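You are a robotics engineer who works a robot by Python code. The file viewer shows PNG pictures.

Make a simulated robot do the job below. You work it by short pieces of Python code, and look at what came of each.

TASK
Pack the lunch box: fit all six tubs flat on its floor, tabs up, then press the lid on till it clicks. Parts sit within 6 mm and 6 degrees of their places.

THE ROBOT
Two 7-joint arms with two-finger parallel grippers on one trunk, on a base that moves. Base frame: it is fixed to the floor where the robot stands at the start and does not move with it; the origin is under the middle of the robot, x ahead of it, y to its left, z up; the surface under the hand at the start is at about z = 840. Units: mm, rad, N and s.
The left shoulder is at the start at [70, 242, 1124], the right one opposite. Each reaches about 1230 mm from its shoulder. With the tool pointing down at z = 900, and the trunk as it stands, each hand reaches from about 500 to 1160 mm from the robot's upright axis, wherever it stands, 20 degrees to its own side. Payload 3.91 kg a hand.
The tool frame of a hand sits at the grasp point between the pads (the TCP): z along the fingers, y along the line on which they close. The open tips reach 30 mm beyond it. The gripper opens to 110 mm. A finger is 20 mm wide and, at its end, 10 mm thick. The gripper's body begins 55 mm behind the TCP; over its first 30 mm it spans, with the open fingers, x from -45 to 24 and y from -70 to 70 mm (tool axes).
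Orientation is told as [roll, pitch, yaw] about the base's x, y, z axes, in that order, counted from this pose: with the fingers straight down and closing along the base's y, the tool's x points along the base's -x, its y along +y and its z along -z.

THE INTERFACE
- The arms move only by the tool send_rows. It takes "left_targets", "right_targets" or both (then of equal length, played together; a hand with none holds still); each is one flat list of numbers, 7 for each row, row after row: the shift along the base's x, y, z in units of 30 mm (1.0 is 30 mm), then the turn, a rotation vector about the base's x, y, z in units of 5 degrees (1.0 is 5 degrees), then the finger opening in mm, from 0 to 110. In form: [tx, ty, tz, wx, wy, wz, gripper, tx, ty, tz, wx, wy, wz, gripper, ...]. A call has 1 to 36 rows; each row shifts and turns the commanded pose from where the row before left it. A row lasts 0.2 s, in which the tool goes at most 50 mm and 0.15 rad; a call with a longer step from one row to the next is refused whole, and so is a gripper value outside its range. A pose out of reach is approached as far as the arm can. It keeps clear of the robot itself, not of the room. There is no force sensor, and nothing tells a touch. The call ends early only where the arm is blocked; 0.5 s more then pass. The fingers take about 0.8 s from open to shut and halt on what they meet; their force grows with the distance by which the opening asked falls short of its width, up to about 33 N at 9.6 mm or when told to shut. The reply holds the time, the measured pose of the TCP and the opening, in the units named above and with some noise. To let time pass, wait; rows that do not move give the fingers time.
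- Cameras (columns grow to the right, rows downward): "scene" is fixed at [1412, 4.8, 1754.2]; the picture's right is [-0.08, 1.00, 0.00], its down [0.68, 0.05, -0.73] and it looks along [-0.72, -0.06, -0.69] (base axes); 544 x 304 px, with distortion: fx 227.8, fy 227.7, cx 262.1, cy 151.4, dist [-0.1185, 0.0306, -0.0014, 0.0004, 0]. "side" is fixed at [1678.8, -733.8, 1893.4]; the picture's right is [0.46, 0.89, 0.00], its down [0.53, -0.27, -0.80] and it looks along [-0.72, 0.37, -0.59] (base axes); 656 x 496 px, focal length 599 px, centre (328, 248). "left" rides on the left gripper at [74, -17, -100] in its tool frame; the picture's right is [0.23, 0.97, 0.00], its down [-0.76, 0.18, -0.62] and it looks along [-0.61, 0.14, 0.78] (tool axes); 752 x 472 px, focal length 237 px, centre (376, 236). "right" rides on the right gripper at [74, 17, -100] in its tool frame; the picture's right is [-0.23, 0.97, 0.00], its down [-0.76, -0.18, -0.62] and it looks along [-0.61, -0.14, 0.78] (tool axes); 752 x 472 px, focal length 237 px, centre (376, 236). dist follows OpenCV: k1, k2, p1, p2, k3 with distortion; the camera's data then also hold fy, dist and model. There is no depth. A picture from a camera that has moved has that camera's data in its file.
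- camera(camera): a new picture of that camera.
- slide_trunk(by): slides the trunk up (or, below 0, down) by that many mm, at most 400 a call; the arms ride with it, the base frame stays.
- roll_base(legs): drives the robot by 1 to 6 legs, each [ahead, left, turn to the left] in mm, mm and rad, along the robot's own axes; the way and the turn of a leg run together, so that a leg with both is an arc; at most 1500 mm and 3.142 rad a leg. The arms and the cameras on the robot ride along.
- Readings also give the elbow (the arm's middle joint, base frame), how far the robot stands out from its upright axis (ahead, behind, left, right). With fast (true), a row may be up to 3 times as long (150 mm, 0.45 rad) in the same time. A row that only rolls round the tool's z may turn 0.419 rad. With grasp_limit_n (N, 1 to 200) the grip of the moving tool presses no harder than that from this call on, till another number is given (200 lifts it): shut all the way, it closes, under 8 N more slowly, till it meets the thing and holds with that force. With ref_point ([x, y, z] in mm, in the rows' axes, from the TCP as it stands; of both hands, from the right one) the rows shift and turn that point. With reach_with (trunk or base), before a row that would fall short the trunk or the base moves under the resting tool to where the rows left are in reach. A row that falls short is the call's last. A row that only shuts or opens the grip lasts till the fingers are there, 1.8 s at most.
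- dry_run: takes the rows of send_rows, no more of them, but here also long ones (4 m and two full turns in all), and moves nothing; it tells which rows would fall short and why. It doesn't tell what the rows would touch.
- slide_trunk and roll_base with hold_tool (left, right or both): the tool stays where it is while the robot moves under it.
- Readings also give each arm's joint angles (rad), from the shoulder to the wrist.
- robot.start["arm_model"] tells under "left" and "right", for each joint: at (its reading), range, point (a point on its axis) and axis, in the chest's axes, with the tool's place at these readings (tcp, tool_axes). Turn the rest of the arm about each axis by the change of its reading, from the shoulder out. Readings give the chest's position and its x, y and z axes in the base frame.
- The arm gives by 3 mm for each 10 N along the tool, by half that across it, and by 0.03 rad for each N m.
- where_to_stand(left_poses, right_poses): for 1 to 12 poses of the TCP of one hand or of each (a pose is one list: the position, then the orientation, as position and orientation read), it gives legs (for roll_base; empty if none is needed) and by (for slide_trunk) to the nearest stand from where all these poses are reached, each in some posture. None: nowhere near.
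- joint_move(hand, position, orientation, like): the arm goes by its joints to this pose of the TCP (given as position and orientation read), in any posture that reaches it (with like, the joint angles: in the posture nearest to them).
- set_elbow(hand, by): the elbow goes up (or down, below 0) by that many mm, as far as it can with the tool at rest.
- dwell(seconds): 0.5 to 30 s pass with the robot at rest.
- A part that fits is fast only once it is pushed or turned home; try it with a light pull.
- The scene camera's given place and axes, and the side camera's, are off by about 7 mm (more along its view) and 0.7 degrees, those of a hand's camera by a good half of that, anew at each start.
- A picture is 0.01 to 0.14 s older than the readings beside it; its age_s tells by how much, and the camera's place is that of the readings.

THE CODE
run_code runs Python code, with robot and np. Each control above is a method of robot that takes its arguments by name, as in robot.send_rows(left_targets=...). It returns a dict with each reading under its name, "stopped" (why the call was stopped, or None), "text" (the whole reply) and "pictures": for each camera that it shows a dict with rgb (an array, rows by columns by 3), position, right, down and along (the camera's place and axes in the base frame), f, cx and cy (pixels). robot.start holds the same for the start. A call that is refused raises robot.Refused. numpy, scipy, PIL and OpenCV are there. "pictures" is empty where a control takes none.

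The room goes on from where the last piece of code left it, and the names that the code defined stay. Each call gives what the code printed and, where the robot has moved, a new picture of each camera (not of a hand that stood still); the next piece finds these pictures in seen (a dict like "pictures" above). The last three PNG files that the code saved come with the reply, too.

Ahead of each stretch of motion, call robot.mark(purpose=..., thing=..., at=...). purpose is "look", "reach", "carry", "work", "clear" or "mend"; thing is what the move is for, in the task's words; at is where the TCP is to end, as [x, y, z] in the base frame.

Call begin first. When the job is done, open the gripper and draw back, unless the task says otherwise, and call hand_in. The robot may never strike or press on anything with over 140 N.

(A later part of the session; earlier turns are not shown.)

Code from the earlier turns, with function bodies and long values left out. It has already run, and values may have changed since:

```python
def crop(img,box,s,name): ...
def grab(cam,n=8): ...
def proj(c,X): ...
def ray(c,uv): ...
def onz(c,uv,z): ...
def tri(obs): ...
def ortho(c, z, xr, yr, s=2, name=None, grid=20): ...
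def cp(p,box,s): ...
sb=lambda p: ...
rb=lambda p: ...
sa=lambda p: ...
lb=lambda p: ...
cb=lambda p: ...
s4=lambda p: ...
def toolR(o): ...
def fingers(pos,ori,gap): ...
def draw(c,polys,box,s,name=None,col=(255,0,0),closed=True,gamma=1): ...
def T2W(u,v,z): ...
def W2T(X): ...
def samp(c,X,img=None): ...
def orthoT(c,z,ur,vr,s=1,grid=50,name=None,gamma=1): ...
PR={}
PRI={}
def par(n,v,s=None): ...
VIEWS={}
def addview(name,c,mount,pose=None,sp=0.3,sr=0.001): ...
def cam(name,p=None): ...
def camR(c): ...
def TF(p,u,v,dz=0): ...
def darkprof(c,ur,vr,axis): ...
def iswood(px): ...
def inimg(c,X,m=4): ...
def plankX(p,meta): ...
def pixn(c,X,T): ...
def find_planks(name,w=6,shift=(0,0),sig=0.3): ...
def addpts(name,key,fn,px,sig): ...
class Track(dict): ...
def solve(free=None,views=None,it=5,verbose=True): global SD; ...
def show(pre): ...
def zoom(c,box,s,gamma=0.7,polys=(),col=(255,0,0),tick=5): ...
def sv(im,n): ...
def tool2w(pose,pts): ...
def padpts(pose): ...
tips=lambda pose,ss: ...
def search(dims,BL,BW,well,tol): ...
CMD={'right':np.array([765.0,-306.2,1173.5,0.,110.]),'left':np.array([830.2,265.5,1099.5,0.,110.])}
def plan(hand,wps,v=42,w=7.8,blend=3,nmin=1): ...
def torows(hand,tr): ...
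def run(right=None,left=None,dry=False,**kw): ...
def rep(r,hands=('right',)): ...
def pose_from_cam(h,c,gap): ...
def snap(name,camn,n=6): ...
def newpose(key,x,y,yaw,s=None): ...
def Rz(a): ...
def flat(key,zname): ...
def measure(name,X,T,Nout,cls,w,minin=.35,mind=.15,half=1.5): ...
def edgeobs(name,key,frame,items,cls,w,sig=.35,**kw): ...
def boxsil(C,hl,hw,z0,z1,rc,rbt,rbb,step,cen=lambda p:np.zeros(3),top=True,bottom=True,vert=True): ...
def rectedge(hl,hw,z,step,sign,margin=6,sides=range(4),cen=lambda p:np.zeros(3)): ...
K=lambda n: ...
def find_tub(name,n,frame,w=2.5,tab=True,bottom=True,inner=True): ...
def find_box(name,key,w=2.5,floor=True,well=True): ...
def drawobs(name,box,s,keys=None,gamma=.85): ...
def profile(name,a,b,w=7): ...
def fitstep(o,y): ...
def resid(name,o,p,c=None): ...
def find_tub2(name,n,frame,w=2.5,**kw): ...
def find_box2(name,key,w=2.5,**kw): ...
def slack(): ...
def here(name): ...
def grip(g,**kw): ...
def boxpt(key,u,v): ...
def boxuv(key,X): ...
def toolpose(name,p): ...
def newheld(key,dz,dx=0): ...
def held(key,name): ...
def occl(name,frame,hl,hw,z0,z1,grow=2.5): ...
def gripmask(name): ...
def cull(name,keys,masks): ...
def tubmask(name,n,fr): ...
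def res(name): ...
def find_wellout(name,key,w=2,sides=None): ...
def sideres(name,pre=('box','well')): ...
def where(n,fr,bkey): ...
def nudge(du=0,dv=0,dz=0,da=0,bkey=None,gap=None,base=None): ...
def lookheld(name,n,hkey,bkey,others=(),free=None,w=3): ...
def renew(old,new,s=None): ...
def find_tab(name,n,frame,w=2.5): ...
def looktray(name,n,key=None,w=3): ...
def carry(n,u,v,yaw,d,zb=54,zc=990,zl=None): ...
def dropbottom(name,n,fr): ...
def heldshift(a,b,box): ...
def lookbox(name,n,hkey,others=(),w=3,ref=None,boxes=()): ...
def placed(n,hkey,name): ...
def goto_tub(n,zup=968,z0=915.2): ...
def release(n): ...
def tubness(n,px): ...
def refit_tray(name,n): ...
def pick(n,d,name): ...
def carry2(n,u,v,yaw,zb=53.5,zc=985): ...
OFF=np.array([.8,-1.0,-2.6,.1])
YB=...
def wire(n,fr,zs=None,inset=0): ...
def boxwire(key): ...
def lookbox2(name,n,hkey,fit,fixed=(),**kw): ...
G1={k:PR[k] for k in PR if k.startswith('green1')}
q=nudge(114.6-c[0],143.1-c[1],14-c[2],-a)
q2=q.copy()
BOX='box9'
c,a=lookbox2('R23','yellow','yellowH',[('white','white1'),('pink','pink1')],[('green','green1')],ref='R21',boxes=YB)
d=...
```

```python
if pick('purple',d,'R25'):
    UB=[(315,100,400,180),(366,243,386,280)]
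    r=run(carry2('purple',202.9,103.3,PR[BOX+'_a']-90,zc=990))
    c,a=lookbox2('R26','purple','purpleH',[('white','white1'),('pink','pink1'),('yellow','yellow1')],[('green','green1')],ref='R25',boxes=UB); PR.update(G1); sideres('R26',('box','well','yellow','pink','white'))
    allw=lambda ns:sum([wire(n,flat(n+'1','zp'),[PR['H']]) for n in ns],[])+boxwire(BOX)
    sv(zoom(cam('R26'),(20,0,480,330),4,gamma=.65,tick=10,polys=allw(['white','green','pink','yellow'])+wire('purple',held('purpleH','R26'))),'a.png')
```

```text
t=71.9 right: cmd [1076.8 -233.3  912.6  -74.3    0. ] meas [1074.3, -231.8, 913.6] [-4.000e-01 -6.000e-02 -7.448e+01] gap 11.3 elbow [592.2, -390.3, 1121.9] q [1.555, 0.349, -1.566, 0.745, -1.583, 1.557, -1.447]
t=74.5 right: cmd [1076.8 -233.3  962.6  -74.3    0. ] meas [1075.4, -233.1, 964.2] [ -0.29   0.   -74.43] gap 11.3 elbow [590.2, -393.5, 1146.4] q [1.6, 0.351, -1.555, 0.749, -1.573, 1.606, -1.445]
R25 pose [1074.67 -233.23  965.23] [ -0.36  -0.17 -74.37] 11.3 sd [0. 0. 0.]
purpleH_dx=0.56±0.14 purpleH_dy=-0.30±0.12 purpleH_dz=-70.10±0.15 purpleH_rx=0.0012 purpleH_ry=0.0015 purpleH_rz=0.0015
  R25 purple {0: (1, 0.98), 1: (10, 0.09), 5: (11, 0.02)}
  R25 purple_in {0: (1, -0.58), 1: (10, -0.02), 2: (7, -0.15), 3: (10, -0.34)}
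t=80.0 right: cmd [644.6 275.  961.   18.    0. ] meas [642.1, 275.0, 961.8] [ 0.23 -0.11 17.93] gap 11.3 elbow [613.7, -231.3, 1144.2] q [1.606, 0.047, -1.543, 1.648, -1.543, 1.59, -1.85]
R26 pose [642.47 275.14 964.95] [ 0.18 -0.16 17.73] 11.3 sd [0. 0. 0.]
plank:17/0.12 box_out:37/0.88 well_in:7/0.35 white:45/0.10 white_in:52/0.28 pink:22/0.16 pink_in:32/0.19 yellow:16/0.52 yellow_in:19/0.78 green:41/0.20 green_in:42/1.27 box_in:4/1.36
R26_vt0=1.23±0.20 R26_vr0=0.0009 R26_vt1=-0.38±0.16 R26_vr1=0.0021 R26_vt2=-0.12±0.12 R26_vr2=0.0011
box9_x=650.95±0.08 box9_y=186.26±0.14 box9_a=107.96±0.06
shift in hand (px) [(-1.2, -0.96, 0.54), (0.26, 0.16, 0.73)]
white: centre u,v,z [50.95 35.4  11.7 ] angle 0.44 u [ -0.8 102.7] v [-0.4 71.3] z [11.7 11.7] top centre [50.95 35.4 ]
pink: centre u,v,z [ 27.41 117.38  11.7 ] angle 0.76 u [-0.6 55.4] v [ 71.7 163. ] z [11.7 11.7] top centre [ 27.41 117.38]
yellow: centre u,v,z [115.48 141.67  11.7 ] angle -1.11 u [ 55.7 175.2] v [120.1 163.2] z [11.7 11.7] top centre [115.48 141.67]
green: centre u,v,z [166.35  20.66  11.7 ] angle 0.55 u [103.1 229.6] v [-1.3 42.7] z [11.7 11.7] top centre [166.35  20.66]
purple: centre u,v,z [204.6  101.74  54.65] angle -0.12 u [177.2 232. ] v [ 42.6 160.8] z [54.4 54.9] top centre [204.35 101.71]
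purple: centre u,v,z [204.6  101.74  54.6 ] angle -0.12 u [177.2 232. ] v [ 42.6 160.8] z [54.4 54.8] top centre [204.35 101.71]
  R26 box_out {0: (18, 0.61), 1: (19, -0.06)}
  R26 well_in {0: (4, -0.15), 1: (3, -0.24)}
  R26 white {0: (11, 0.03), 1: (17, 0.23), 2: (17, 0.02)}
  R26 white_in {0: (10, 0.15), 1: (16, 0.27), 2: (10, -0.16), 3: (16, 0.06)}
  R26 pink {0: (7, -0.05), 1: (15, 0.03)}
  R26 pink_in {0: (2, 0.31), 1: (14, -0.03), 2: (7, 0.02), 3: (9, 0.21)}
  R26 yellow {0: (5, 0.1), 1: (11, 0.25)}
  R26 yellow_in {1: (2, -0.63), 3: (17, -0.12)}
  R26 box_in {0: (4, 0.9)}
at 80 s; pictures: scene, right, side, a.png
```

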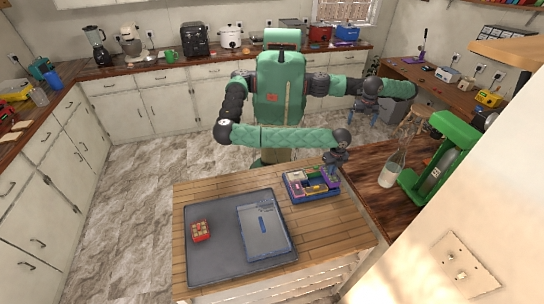

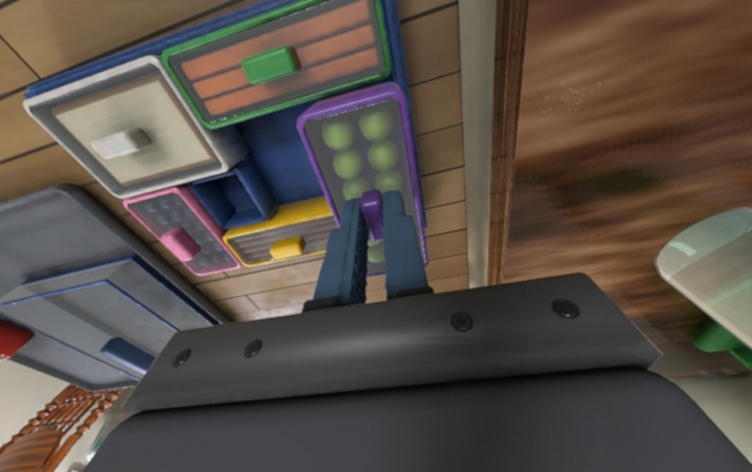

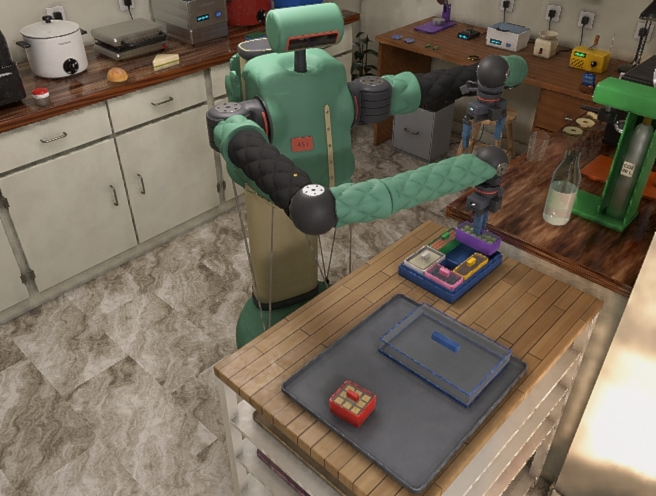

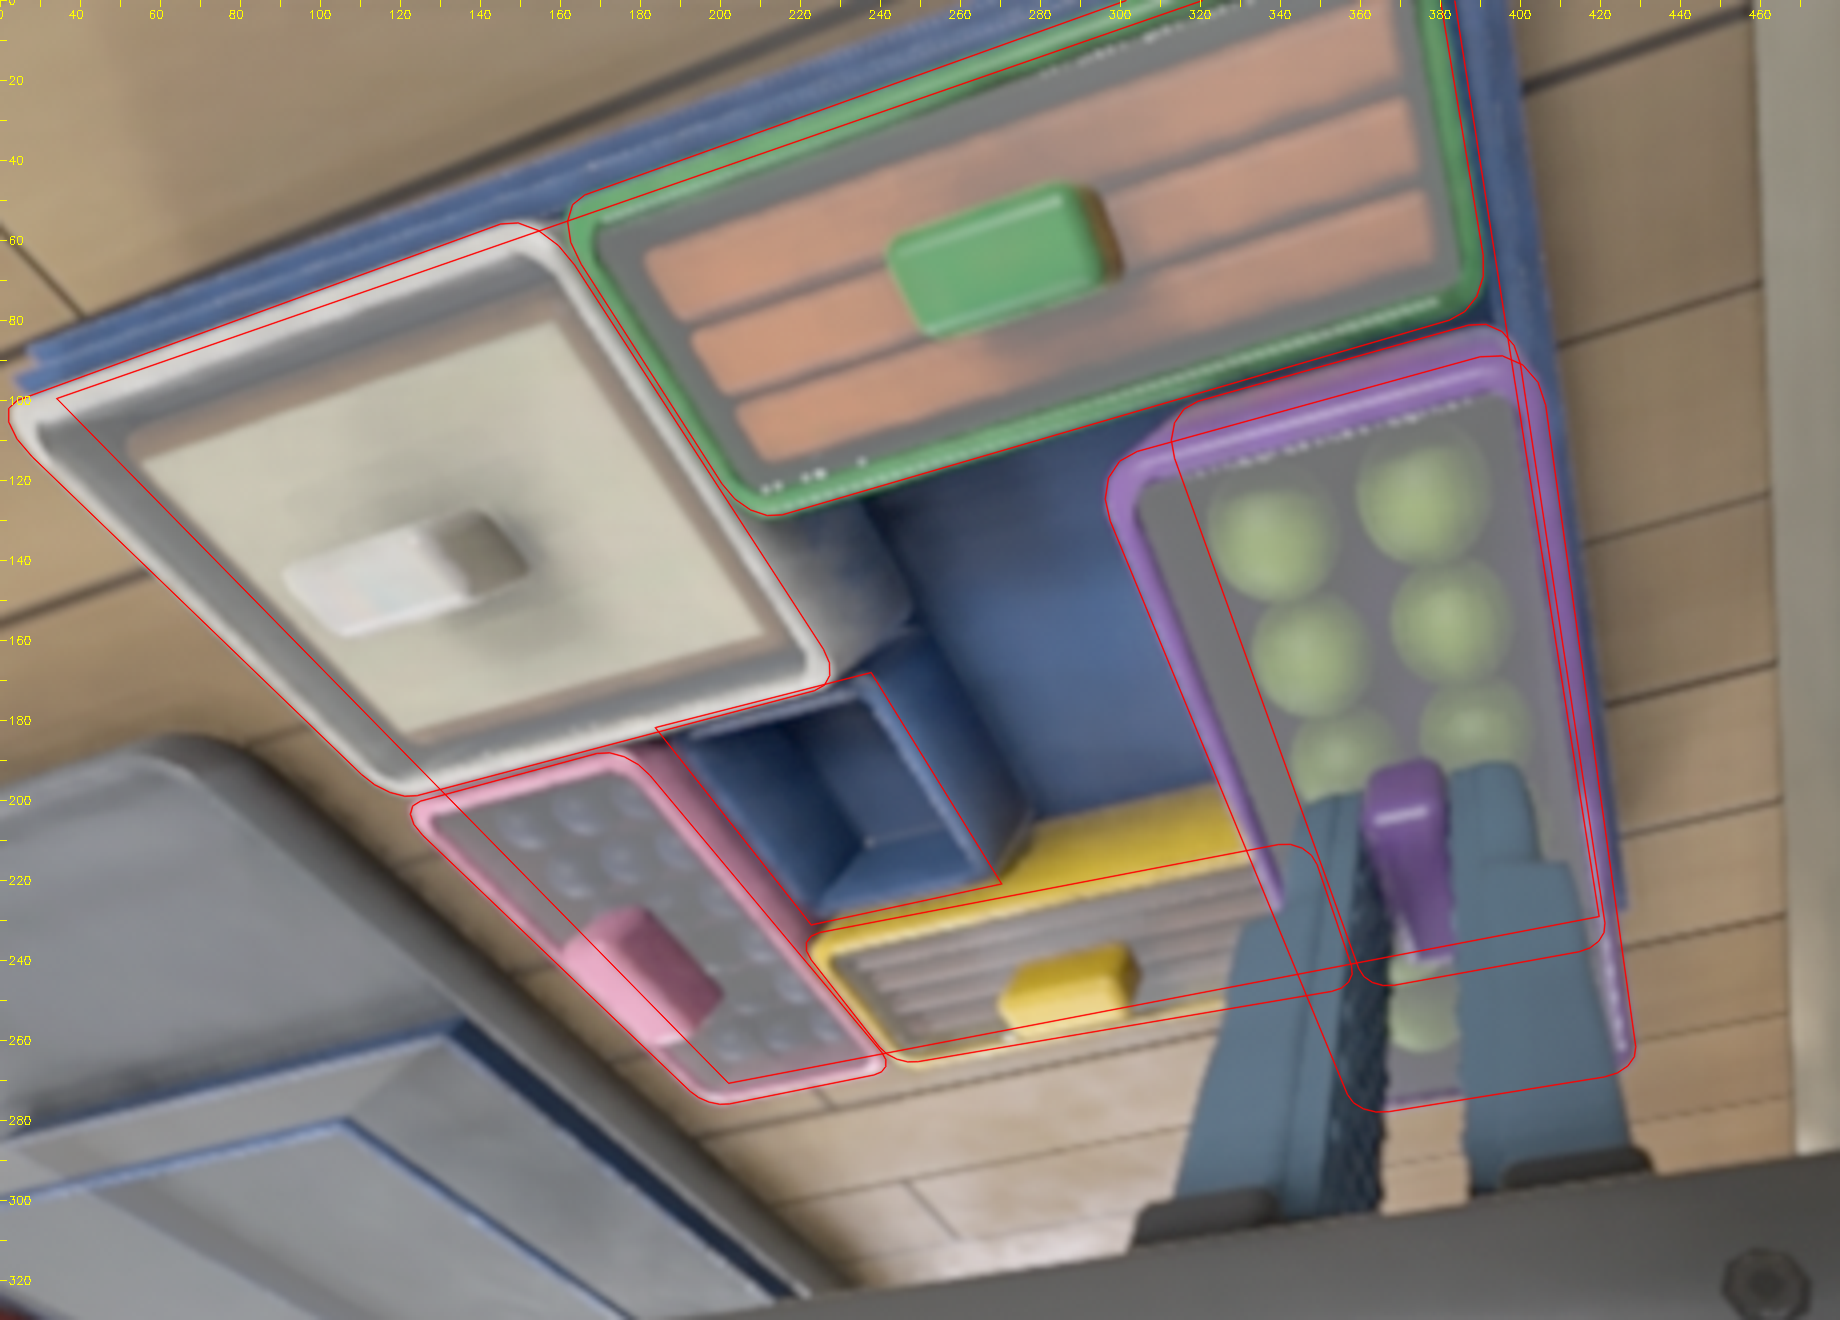

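```python
robot.mark(purpose='carry',thing='purple tub',at=[644,274,944])
q=nudge(203.1-c[0],103.2-c[1],-1.5,-a+.1); q2=q.copy(); q2[2]=CMD['right'][2]+(34-c[2])
r=run(plan('right',[(*q,2.6),(*q2,5)],blend=2))
renew(BOX,'box10',.5); BOX='box10'
c,a=lookbox2('R27','purple','purpleH',[('white','white1'),('pink','pink1'),('yellow','yellow1')],[('green','green1')],ref='R26',boxes=UB); PR.update(G1)
sv(zoom(cam('R27'),(180,0,480,300),5,gamma=.65,tick=10,polys=allw(['white','green','pink','yellow'])+wire('purple',held('purpleH','R27'))),'a.png')
```

```text
t=81.6 right: cmd [646.5 274.  940.4  18.2   0. ] meas [643.2, 276.0, 943.6] [-0.23  0.11 18.11] gap 11.3 elbow [609.4, -227.5, 1135.0] q [1.588, 0.044, -1.562, 1.641, -1.56, 1.576, -1.859]
R27 pose [644.66 277.26 943.77] [-0.13  0.05 17.99] 11.3 sd [0. 0. 0.]
plank:8/0.13 box_out:31/0.96 box_in:4/0.86 well_in:6/0.22 white:39/0.16 white_in:49/0.28 pink:22/0.12 pink_in:29/0.12 yellow:11/0.47 yellow_in:21/0.46 green:30/1.49 green_in:38/0.73
R27_vt0=-0.27±0.19 R27_vr0=0.0008 R27_vt1=-0.74±0.17 R27_vr1=0.0014 R27_vt2=-0.57±0.13 R27_vr2=-0.0001
box10_x=651.11±0.12 box10_y=186.34±0.13 box10_a=107.65±0.11
shift in hand (px) [(-0.02, -0.04, 0.97), (-0.02, -0.02, 0.99)]
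white: centre u,v,z [50.68 35.57 11.7 ] angle 0.73 u [ -1.2 102.6] v [-0.5 71.7] z [11.7 11.7] top centre [50.68 35.57]
pink: centre u,v,z [ 27.43 117.66  11.7 ] angle 0.91 u [-0.7 55.6] v [ 71.9 163.4] z [11.7 11.7] top centre [ 27.43 117.66]
yellow: centre u,v,z [115.83 141.23  11.7 ] angle -1.17 u [ 56.1 175.6] v [119.6 162.9] z [11.7 11.7] top centre [115.83 141.23]
green: centre u,v,z [166.04  19.7   11.7 ] angle 0.26 u [102.9 229.2] v [-2.  41.4] z [11.7 11.7] top centre [166.04  19.7 ]
purple: centre u,v,z [204.15 102.69  33.61] angle 0.49 u [176.4 231.9] v [ 43.4 162. ] z [33.4 33.8] top centre [204.14 102.8 ]
purple: centre u,v,z [204.2  102.66  33.84] angle 0.51 u [176.4 232. ] v [ 43.4 161.9] z [33.6 34.1] top centre [204.16 102.8 ]
at 82 s; pictures: scene, right, side, a.png
```

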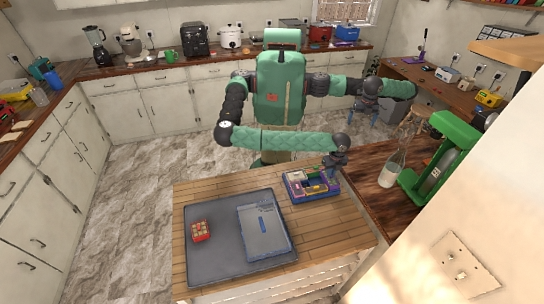

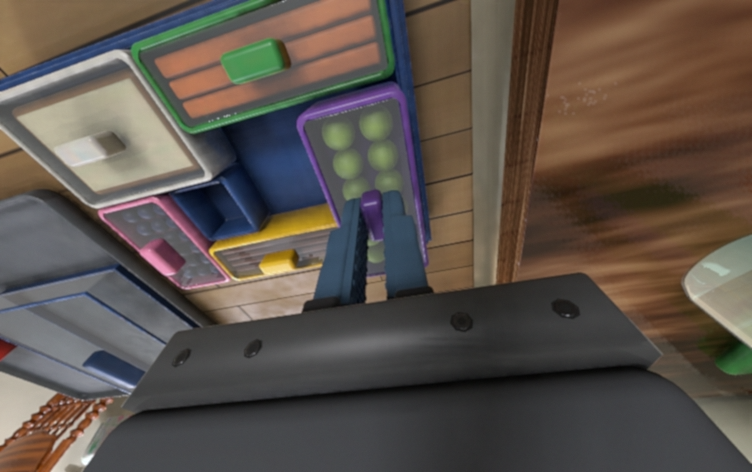

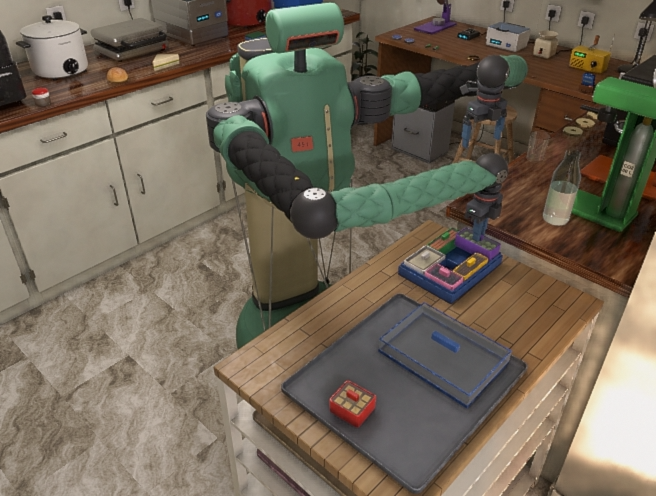

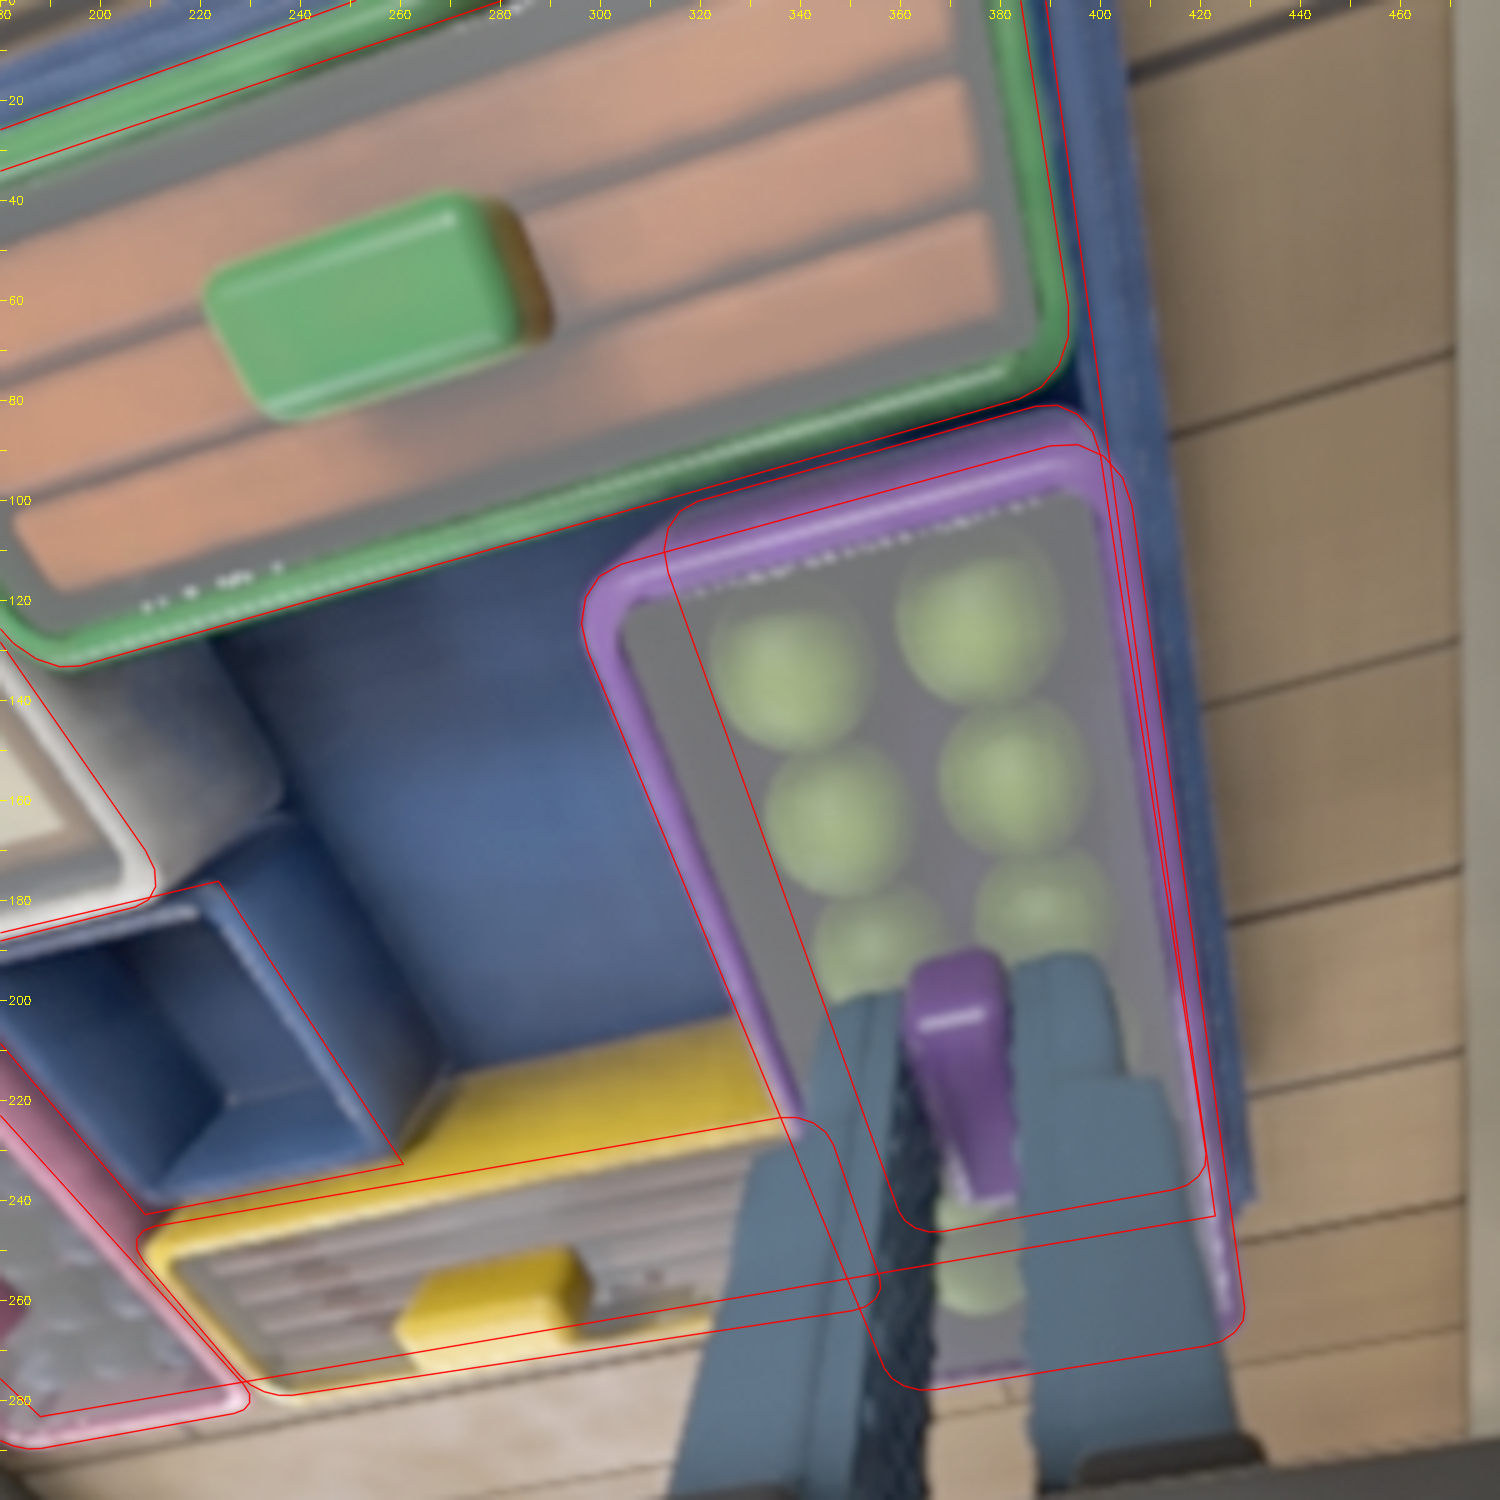

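```python
robot.mark(purpose='carry',thing='purple tub',at=[645,277,922])
q=nudge(204.4-c[0],103.1-c[1],14-c[2],-.15); q2=q.copy(); q2[2]-=3.5
r=run(plan('right',[(*q,8),(*q2,4)],blend=2))
renew(BOX,'box11',.5); BOX='box11'; PR['box11_a']=108.0; PRI['box11_a']=(108.0,.15)
c,a=lookbox2('R28','purple','purpleH',[('white','white1'),('pink','pink1'),('yellow','yellow1')],[('green','green1')],ref='R26',boxes=UB); PR.update(G1)
sv(zoom(cam('R28'),(140,0,480,320),4,gamma=.65,tick=10),'a.png')
if c[2]<12.9:
    placed('purple','purpleH','R28'); tr=goto_tub('red'); rr=run(tr,dry=True)
    if 'every row' in rr['text']:
        release('purple'); r=run(goto_tub('red'))
        d,da=looktray('R29','red'); sideres('R29',('red',))
        sv(drawobs('R29',(270,60,490,290),5,gamma=.7),'b.png')
```

```text
t=82.7 right: cmd [646.8 274.3 917.1  18.1   0. ] meas [643.0, 275.3, 920.9] [-0.29  0.23 18.11] gap 11.3 elbow [612.0, -229.5, 1122.7] q [1.567, 0.044, -1.581, 1.639, -1.58, 1.559, -1.861]
R28 pose [644.93 275.62 923.22] [-0.18  0.03 17.95] 11.3 sd [0. 0. 0.]
plank:6/0.23 box_out:27/1.05 box_in:3/0.88 well_in:6/0.20 white:29/0.43 white_in:38/0.28 pink:17/0.22 pink_in:30/0.19 yellow:11/0.33 yellow_in:20/0.71 green:23/1.33 green_in:35/1.05
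R28_vt0=0.66±0.17 R28_vr0=0.0009 R28_vt1=-1.21±0.15 R28_vr1=0.0041 R28_vt2=-0.42±0.12 R28_vr2=-0.0002
box11_x=650.97±0.11 box11_y=186.34±0.12 box11_a=107.92±0.09
shift in hand (px) [(-0.04, -0.03, 0.85), (-0.01, 0.02, 0.98)]
white: centre u,v,z [50.85 35.4  11.7 ] angle 0.45 u [ -0.9 102.6] v [-0.5 71.3] z [11.7 11.7] top centre [50.85 35.4 ]
pink: centre u,v,z [ 27.19 117.4   11.7 ] angle 0.66 u [-0.7 55.1] v [ 71.8 163. ] z [11.7 11.7] top centre [ 27.19 117.4 ]
yellow: centre u,v,z [115.52 141.28  11.7 ] angle -1.29 u [ 55.7 175.3] v [119.5 163. ] z [11.7 11.7] top centre [115.52 141.28]
green: centre u,v,z [166.31  20.06  11.7 ] angle 0.24 u [103.2 229.5] v [-1.6 41.7] z [11.7 11.7] top centre [166.31  20.06]
purple: centre u,v,z [203.73 103.04  12.63] angle 0.28 u [176.2 231.3] v [ 43.9 162.2] z [12.5 12.8] top centre [203.69 103.12]
purple: centre u,v,z [203.84 102.98  12.95] angle 0.31 u [176.3 231.4] v [ 43.8 162.2] z [12.6 13.3] top centre [203.75 103.14]
at 83 s; pictures: scene, right, side, a.png
```

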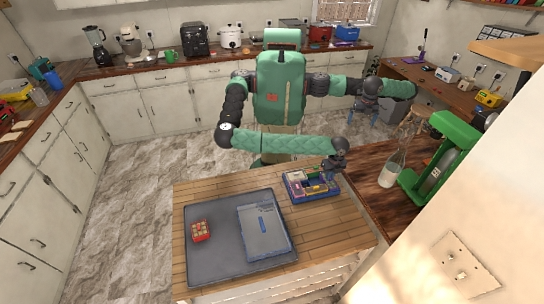

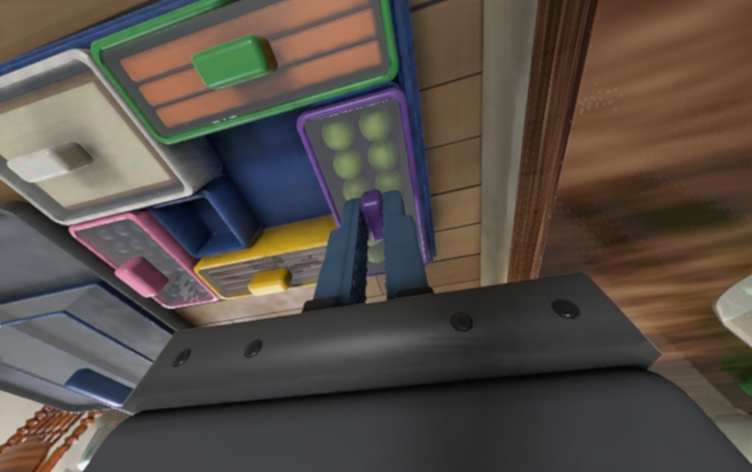

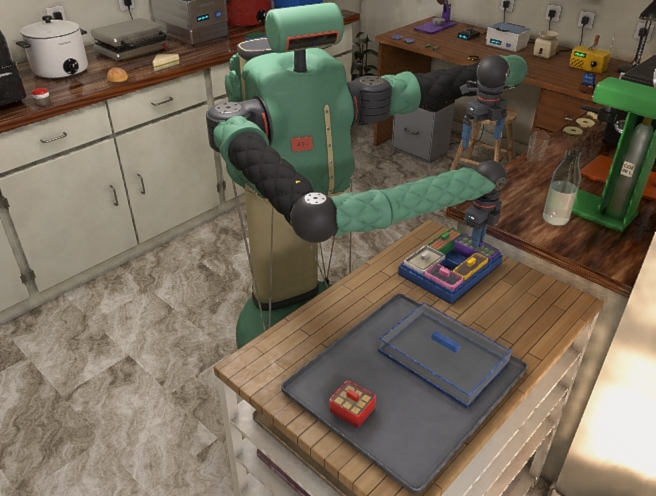

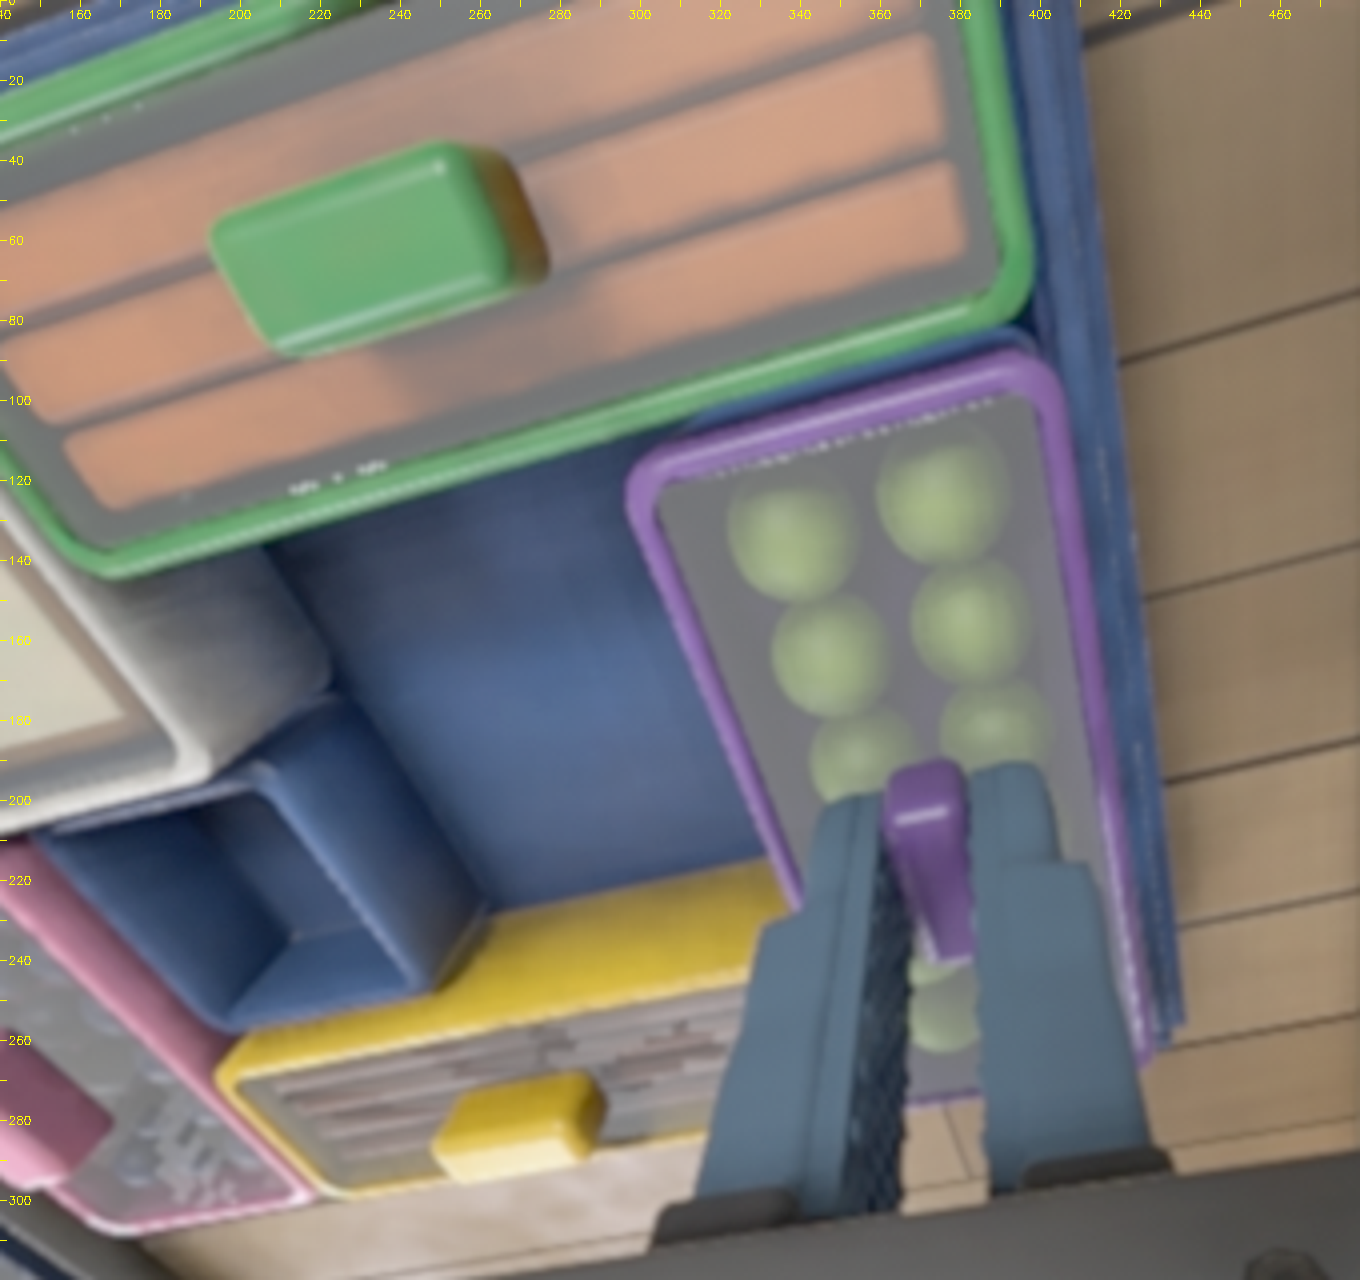

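```python
def edge_on_plane(name,uv0,uv1,z,cls,nout,w=5,N=14):
    X=np.array([boxpt(BOX,*(np.array(uv0)+(np.array(uv1)-uv0)*t)) for t in np.linspace(0,1,N)]); X[:,2]=z
    T=np.tile(X[-1]-X[0],(N,1)); T/=np.linalg.norm(T[0]); No=np.tile(boxpt(BOX,*nout)-boxpt(BOX,0,0),(N,1))
    k,px,n=measure(name,X,T,No,cls,w,minin=.15,mind=.1)
    return np.array([boxuv(BOX,x)[:2] for x in onz(cam(name),px,z)])
for v in('R26','R27','R28'):
    e=edge_on_plane(v,(110,121.5),(165,121.5),PR['zp']+.5,'yellow',(0,-1)); print(v,'foot',np.round(e,1).tolist())
    e=edge_on_plane(v,(66,125),(165,125),PR['zp']+PR['H'],'yellow',(0,1),3); print(v,'inner rim',np.round(e,1).tolist())
    e=edge_on_plane(v,(112,42.5),(170,42.5),PR['zp']+PR['H']-.7,'green',(0,1),4,7); print(v,'green',np.round(e,1).tolist())
```

```text
R26 foot [[109.6, 123.1], [113.8, 123.1], [118.1, 123.0], [122.3, 123.1], [126.6, 123.0], [130.8, 123.1], [135.1, 122.9], [139.3, 122.9], [143.6, 122.8], [147.8, 123.2]]
R26 inner rim [[66.6, 123.7], [74.3, 123.6], [81.8, 123.6], [89.4, 123.5], [97.1, 123.4], [104.7, 123.3], [111.6, 125.4], [119.2, 125.2], [126.9, 125.1], [134.5, 125.1], [142.1, 125.1], [149.7, 125.2], [157.3, 125.2]]
R26 green [[111.5, 43.9], [121.7, 42.4], [131.8, 40.8], [141.1, 42.3], [150.7, 42.2], [160.4, 42.1], [170.1, 42.0]]
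R27 foot [[109.5, 123.2], [113.7, 123.2], [118.0, 123.2], [122.3, 123.1], [126.5, 123.1], [130.8, 123.1], [135.0, 123.0], [139.3, 122.9], [143.5, 123.0], [147.8, 122.9], [152.1, 122.8], [155.7, 126.4]]
R27 inner rim [[66.6, 123.8], [74.2, 123.8], [81.8, 123.8], [89.5, 123.6], [97.1, 123.6], [104.7, 123.5], [111.5, 125.6], [119.2, 125.3], [126.9, 125.1], [134.5, 125.1], [142.1, 125.2], [149.7, 125.3], [157.3, 125.2], [165.0, 125.2]]
R27 green [[112.6, 41.0], [122.2, 40.9], [131.9, 40.8], [141.1, 42.2], [150.7, 42.2], [160.4, 42.0], [170.1, 42.0]]
R28 foot [[109.4, 123.4], [113.6, 123.4], [117.9, 123.4], [122.1, 123.3], [126.4, 123.3], [130.7, 123.3], [135.0, 123.2], [139.2, 123.1], [143.5, 123.0], [147.7, 123.0], [152.0, 122.9], [156.3, 123.0], [160.6, 122.7]]
R28 inner rim [[66.6, 124.0], [74.2, 123.9], [81.8, 123.9], [89.4, 123.9], [97.0, 123.8], [104.6, 123.8], [112.3, 123.5], [119.1, 125.4], [126.8, 125.3], [134.5, 125.1], [142.1, 125.2], [149.7, 125.3], [157.3, 125.2]]
R28 green [[111.4, 43.6], [122.3, 41.0], [132.0, 40.9], [141.1, 42.2], [150.8, 42.1], [160.5, 41.9], [170.1, 42.0]]
at 83 s; pictures: none, as the robot has not moved
```

```python
placed('purple','purpleH','R28'); tr=goto_tub('red'); rr=run(tr,dry=True)
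if 'every row' in rr['text']:
    release('purple'); r=run(goto_tub('red'))
    d,da=looktray('R29','red'); sideres('R29',('red',))
    sv(drawobs('R29',(270,60,490,290),5,gamma=.7),'b.png')
```

```text
23 rows: right hand would fall short: row 20 (row 20: joint 7 at its end (1 is at the shoulder); short by 7.0 mm and 0.0 rad; another posture of the arm reaches the last pose; with reach_with the robot looks for a place from which the rows are in reach)
at 83 s; pictures: scene, side
```

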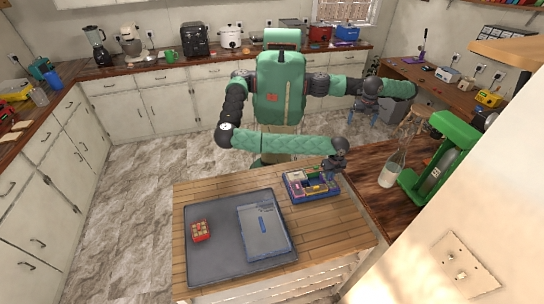

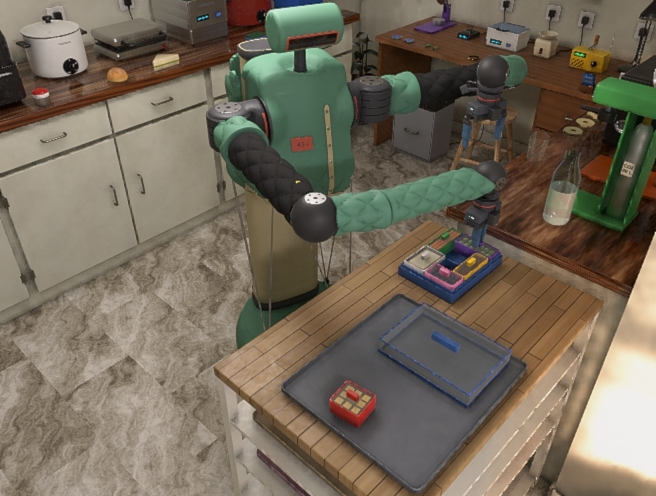

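```python
PR['red0_a']-=180; PRI['red0_a']=(PR['red0_a'],1e3)
for v in VIEWS:
    for k in [k for k in VIEWS[v]['obs'] if k.startswith('red')]: del VIEWS[v]['obs'][k]
for k in('red0_x','red0_y'): PRI[k]=(PR[k],.5)
PRI['red0_a']=(PR['red0_a'],.2); PRI['red_L']=(PR['red_L'],.2); PRI['red_W']=(PR['red_W'],.25)
def goto_turn(x,y,a,z0,zup=968,gap=26):
    c=CMD['right'].copy(); x+=OFF[0]; y+=OFF[1]; a+=OFF[3]; z=z0+OFF[2]
    return plan('right',[(c[0],c[1],c[2]+32,c[3],24,20),(c[0]+.05*(x-c[0]),c[1]+.05*(y-c[1]),zup,c[3]+.04*(a-c[3]),gap),(x+.03*(c[0]-x),y+.03*(c[1]-y),zup,a-.04*(a-c[3]),gap),(x,y,z+34,a,gap),(x,y,z,a,gap,12)],w=8.4)
tr=goto_turn(PR['red0_x'],PR['red0_y'],PR['red0_a'],915.0); rr=run(tr,dry=True)
if 'every row' in rr['text']:
    release('purple'); robot.mark(purpose='reach',thing='red tub',at=[958,-304,915])
    r=run(goto_turn(PR['red0_x'],PR['red0_y'],PR['red0_a'],915.0))
    d,da=looktray('R29','red'); sideres('R29',('red',))
    sv(drawobs('R29',(270,60,490,290),5,gamma=.7),'b.png')
```

```text
27 rows: every row is in reach
t=83.5 right: cmd [646.8 274.3 917.1  18.1  23. ] meas [645.3, 276.5, 919.5] [-0.23  0.23 18.11] gap 23.2 elbow [612.5, -228.9, 1122.9] q [1.567, 0.044, -1.581, 1.637, -1.581, 1.559, -1.862]
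t=89.3 right: cmd [ 958.7 -304.9  912.4 -153.6   26. ] meas [956.2, -304.9, 914.8] [  -0.17    0.17 -153.67] gap 25.5 elbow [513.1, -555.0, 1121.1] q [1.583, 0.682, -1.609, 1.279, -1.553, 1.534, 0.134]
R29 pose [ 956.78 -303.92  916.38] [-2.4000e-01  7.0000e-02 -1.5369e+02] 25.5 sd [0. 0. 0.]
plank:19/0.10 red:37/0.16 red_in:27/0.86
R29_vt0=-0.22±0.40 R29_vr0=-0.0001 R29_vt1=-0.56±0.28 R29_vr1=-0.0002 R29_vt2=0.40±0.18 R29_vr2=-0.0003
red0_x=958.17±0.19 red0_y=-303.92±0.33 red0_a=-153.66±0.12
red_L=76.61±0.14 red_W=70.70±0.13
tub in tool frame [-0.93, 1.12, -69.85] dyaw 0.02 tips above tub 1.8
  R29 red {0: (5, -0.21), 1: (8, -0.15), 2: (3, -0.13), 3: (11, -0.04), 4: (3, 0.2), 5: (7, -0.13)}
  R29 red_in {0: (5, -0.48), 1: (7, -0.72), 2: (10, -0.19), 3: (5, -0.57)}
at 89 s; pictures: scene, right, side, b.png
```

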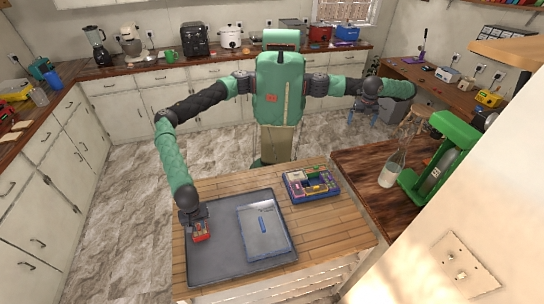

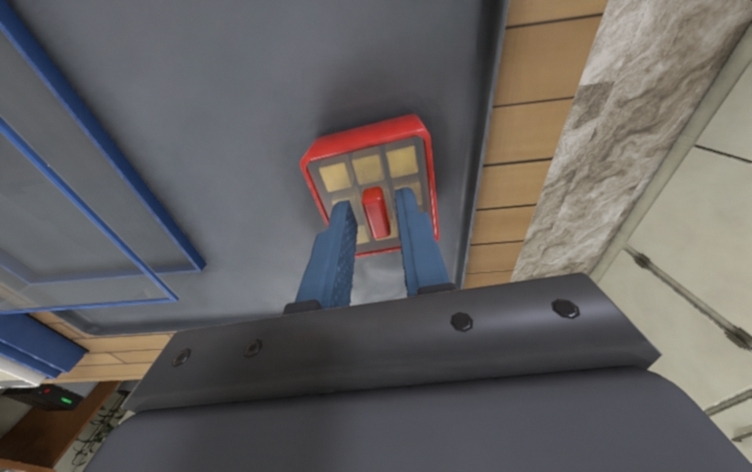

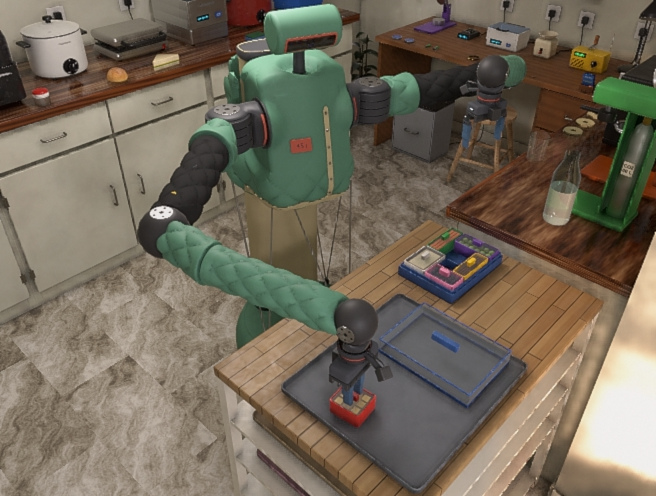

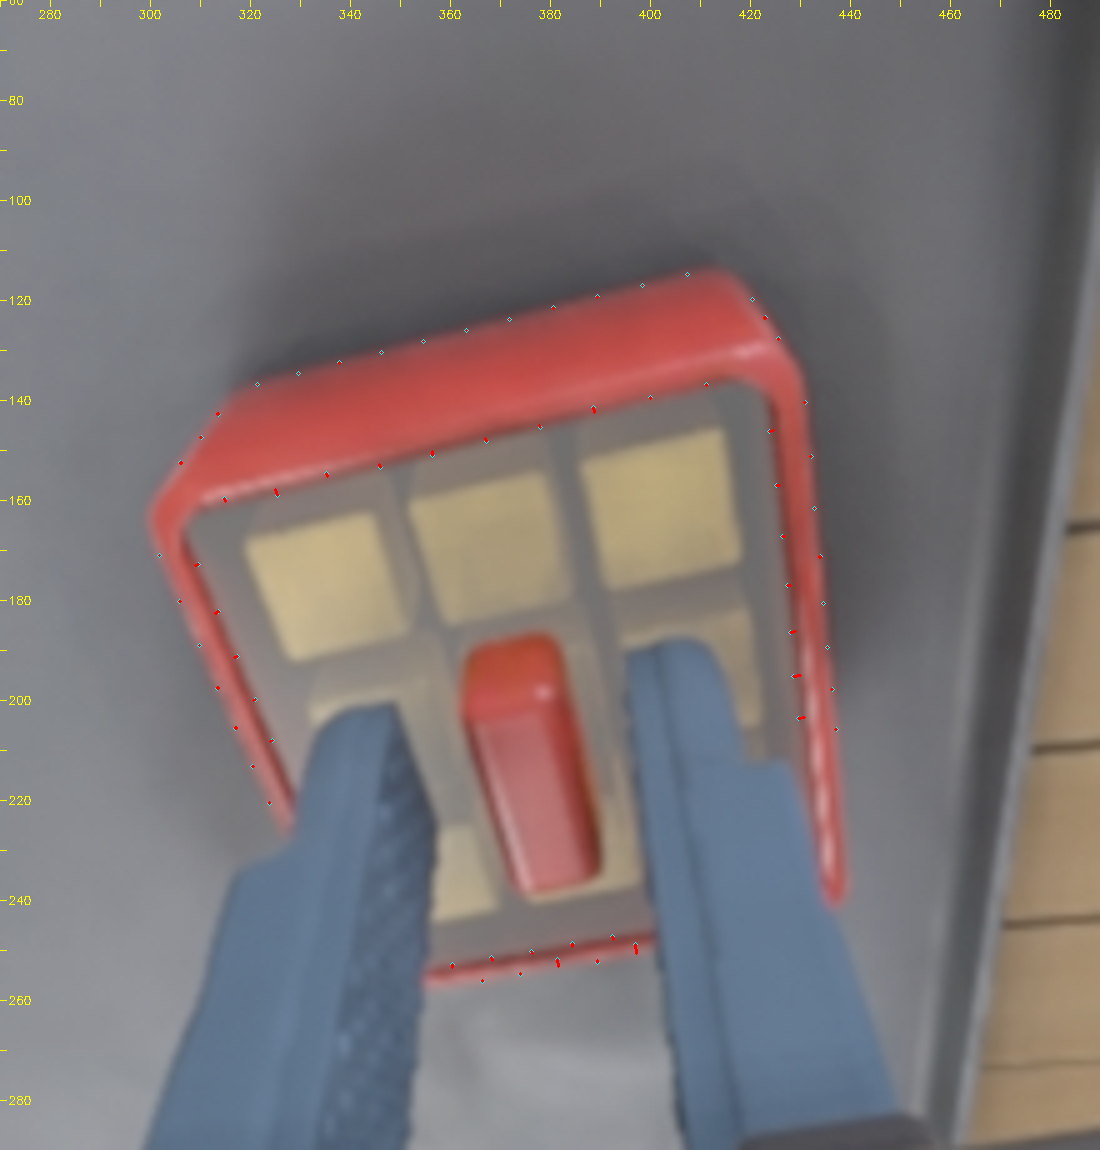

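```python
if pick('red',d,'R30'):
    RB=[(315,140,420,185),(366,243,386,258)]
    # the yellow tub's pose from its foot line; keep glare-prone edges out of the fit
    X=boxpt(BOX,115.0,142.4); newpose('yellow1',X[0],X[1],PR[BOX+'_a']-180-.5,.5)
    for v in VIEWS:
        if v in('R26','R27','R28'):
            for k in('yellow','yellow_in'): VIEWS[v]['obs'].pop(k,None)
    OFF=np.array([1.6,-1.0,-3.0,.1])
    r=run(carry2('red',139.85,82.0,PR[BOX+'_a']-270,zc=990))
    c,a=lookbox2('R31','red','redH',[('white','white1'),('pink','pink1'),('yellow','yellow1'),('purple','purple1')],[('green','green1')],ref='R30',boxes=RB); PR.update(G1); sideres('R31',('box','well','yellow','pink','white','purple'))
    sv(zoom(cam('R31'),(170,0,720,300),3,gamma=.65,tick=10,polys=allw(['white','green','pink','yellow','purple'])+wire('red',held('redH','R31'))),'a.png')
```

```text
t=89.9 right: cmd [ 958.7 -304.9  912.4 -153.6    0. ] meas [956.4, -304.9, 914.6] [-1.7000e-01  6.0000e-02 -1.5367e+02] gap 11.2 elbow [513.1, -555.0, 1121.1] q [1.583, 0.682, -1.609, 1.278, -1.553, 1.534, 0.133]
t=91.8 right: cmd [ 958.7 -304.9  962.4 -153.6    0. ] meas [955.4, -303.7, 965.6] [-1.7000e-01  6.0000e-02 -1.5367e+02] gap 11.2 elbow [515.7, -555.2, 1144.3] q [1.628, 0.682, -1.59, 1.276, -1.534, 1.593, 0.133]
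R30 pose [ 956.57 -302.59  966.49] [-1.9000e-01 -1.0000e-01 -1.5364e+02] 11.2 sd [0. 0. 0.]
redH_dx=-0.92±0.15 redH_dy=-0.22±0.10 redH_dz=-70.44±0.15 redH_rx=0.0016 redH_ry=-0.0010 redH_rz=0.0050
  R30 red {0: (1, 0.72), 1: (12, -0.21), 5: (7, -0.08)}
  R30 red_in {0: (1, 0.32), 1: (9, -0.66), 2: (10, 0.09), 3: (7, -0.27)}
t=96.4 right: cmd [ 644.5  208.   960.9 -162.3    0. ] meas [641.2, 209.5, 963.4] [  -0.29    0.17 -162.32] gap 11.2 elbow [607.8, -295.3, 1162.1] q [1.646, 0.169, -1.58, 1.765, -1.506, 1.552, 1.286]
R31 pose [642.12 210.56 965.42] [-2.8000e-01  5.0000e-02 -1.6235e+02] 11.2 sd [0. 0. 0.]
plank:43/0.08 box_out:14/0.91 white:28/0.16 white_in:40/0.31 pink:19/0.24 pink_in:33/0.96 yellow:47/0.18 yellow_in:42/0.83 purple:31/0.35 purple_in:36/1.05 green:7/0.30 green_in:3/0.71 box_in:4/1.68
R31_vt0=0.90±0.15 R31_vr0=0.0002 R31_vt1=-0.78±0.15 R31_vr1=-0.0005 R31_vt2=0.0854 R31_vr2=0.0011
box11_x=650.88±0.08 box11_y=186.51±0.09 box11_a=107.91±0.07
shift in hand (px) [(0.05, 0.14, 0.84), (-0.41, -0.28, 0.81)]
white: centre u,v,z [50.66 35.45 11.7 ] angle 0.47 u [ -1.1 102.4] v [-0.4 71.3] z [11.7 11.7] top centre [50.66 35.45]
pink: centre u,v,z [ 27.03 117.42  11.7 ] angle 0.64 u [-0.9 54.9] v [ 71.8 163. ] z [11.7 11.7] top centre [ 27.03 117.42]
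yellow: centre u,v,z [114.91 142.46  11.7 ] angle 0.48 u [ 55.4 174.4] v [121.5 163.4] z [11.7 11.7] top centre [114.91 142.46]
purple: centre u,v,z [202.93 104.24  11.7 ] angle -0.01 u [175.7 230.2] v [ 45.2 163.3] z [11.7 11.7] top centre [202.93 104.24]
green: centre u,v,z [165.46  21.36  11.7 ] angle 0.76 u [102.1 228.8] v [-0.9 43.6] z [11.7 11.7] top centre [165.46  21.36]
red: centre u,v,z [140.96  82.24  54.42] angle -0.04 u [105.6 176.3] v [ 43.9 120.6] z [54.3 54.5] top centre [140.84  82.23]
red: centre u,v,z [140.94  82.22  54.39] angle -0.04 u [105.6 176.3] v [ 43.9 120.6] z [54.3 54.5] top centre [140.83  82.22]
  R31 box_out {3: (14, 0.65)}
  R31 white {0: (11, 0.27), 1: (17, 0.08)}
  R31 white_in {0: (10, 0.51), 1: (16, -0.18), 3: (14, 0.14)}
  R31 pink {1: (7, 0.03), 2: (12, 0.17)}
  R31 pink_in {1: (14, -0.15), 2: (7, 0.69), 3: (12, 1.07)}
  R31 yellow {0: (5, 0.3), 1: (17, -0.06), 2: (5, 0.06), 3: (20, -0.08)}
  R31 yellow_in {0: (4, 0.68), 1: (15, -0.66), 2: (4, 0.2), 3: (19, -0.1)}
  R31 purple {0: (7, -0.15), 1: (20, -0.08), 2: (4, -0.93)}
  R31 purple_in {0: (7, -1.54), 1: (18, -0.65), 2: (4, -0.24), 3: (7, 0.11)}
  R31 box_in {3: (4, 1.1)}
at 96 s; pictures: scene, right, side, a.png
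```

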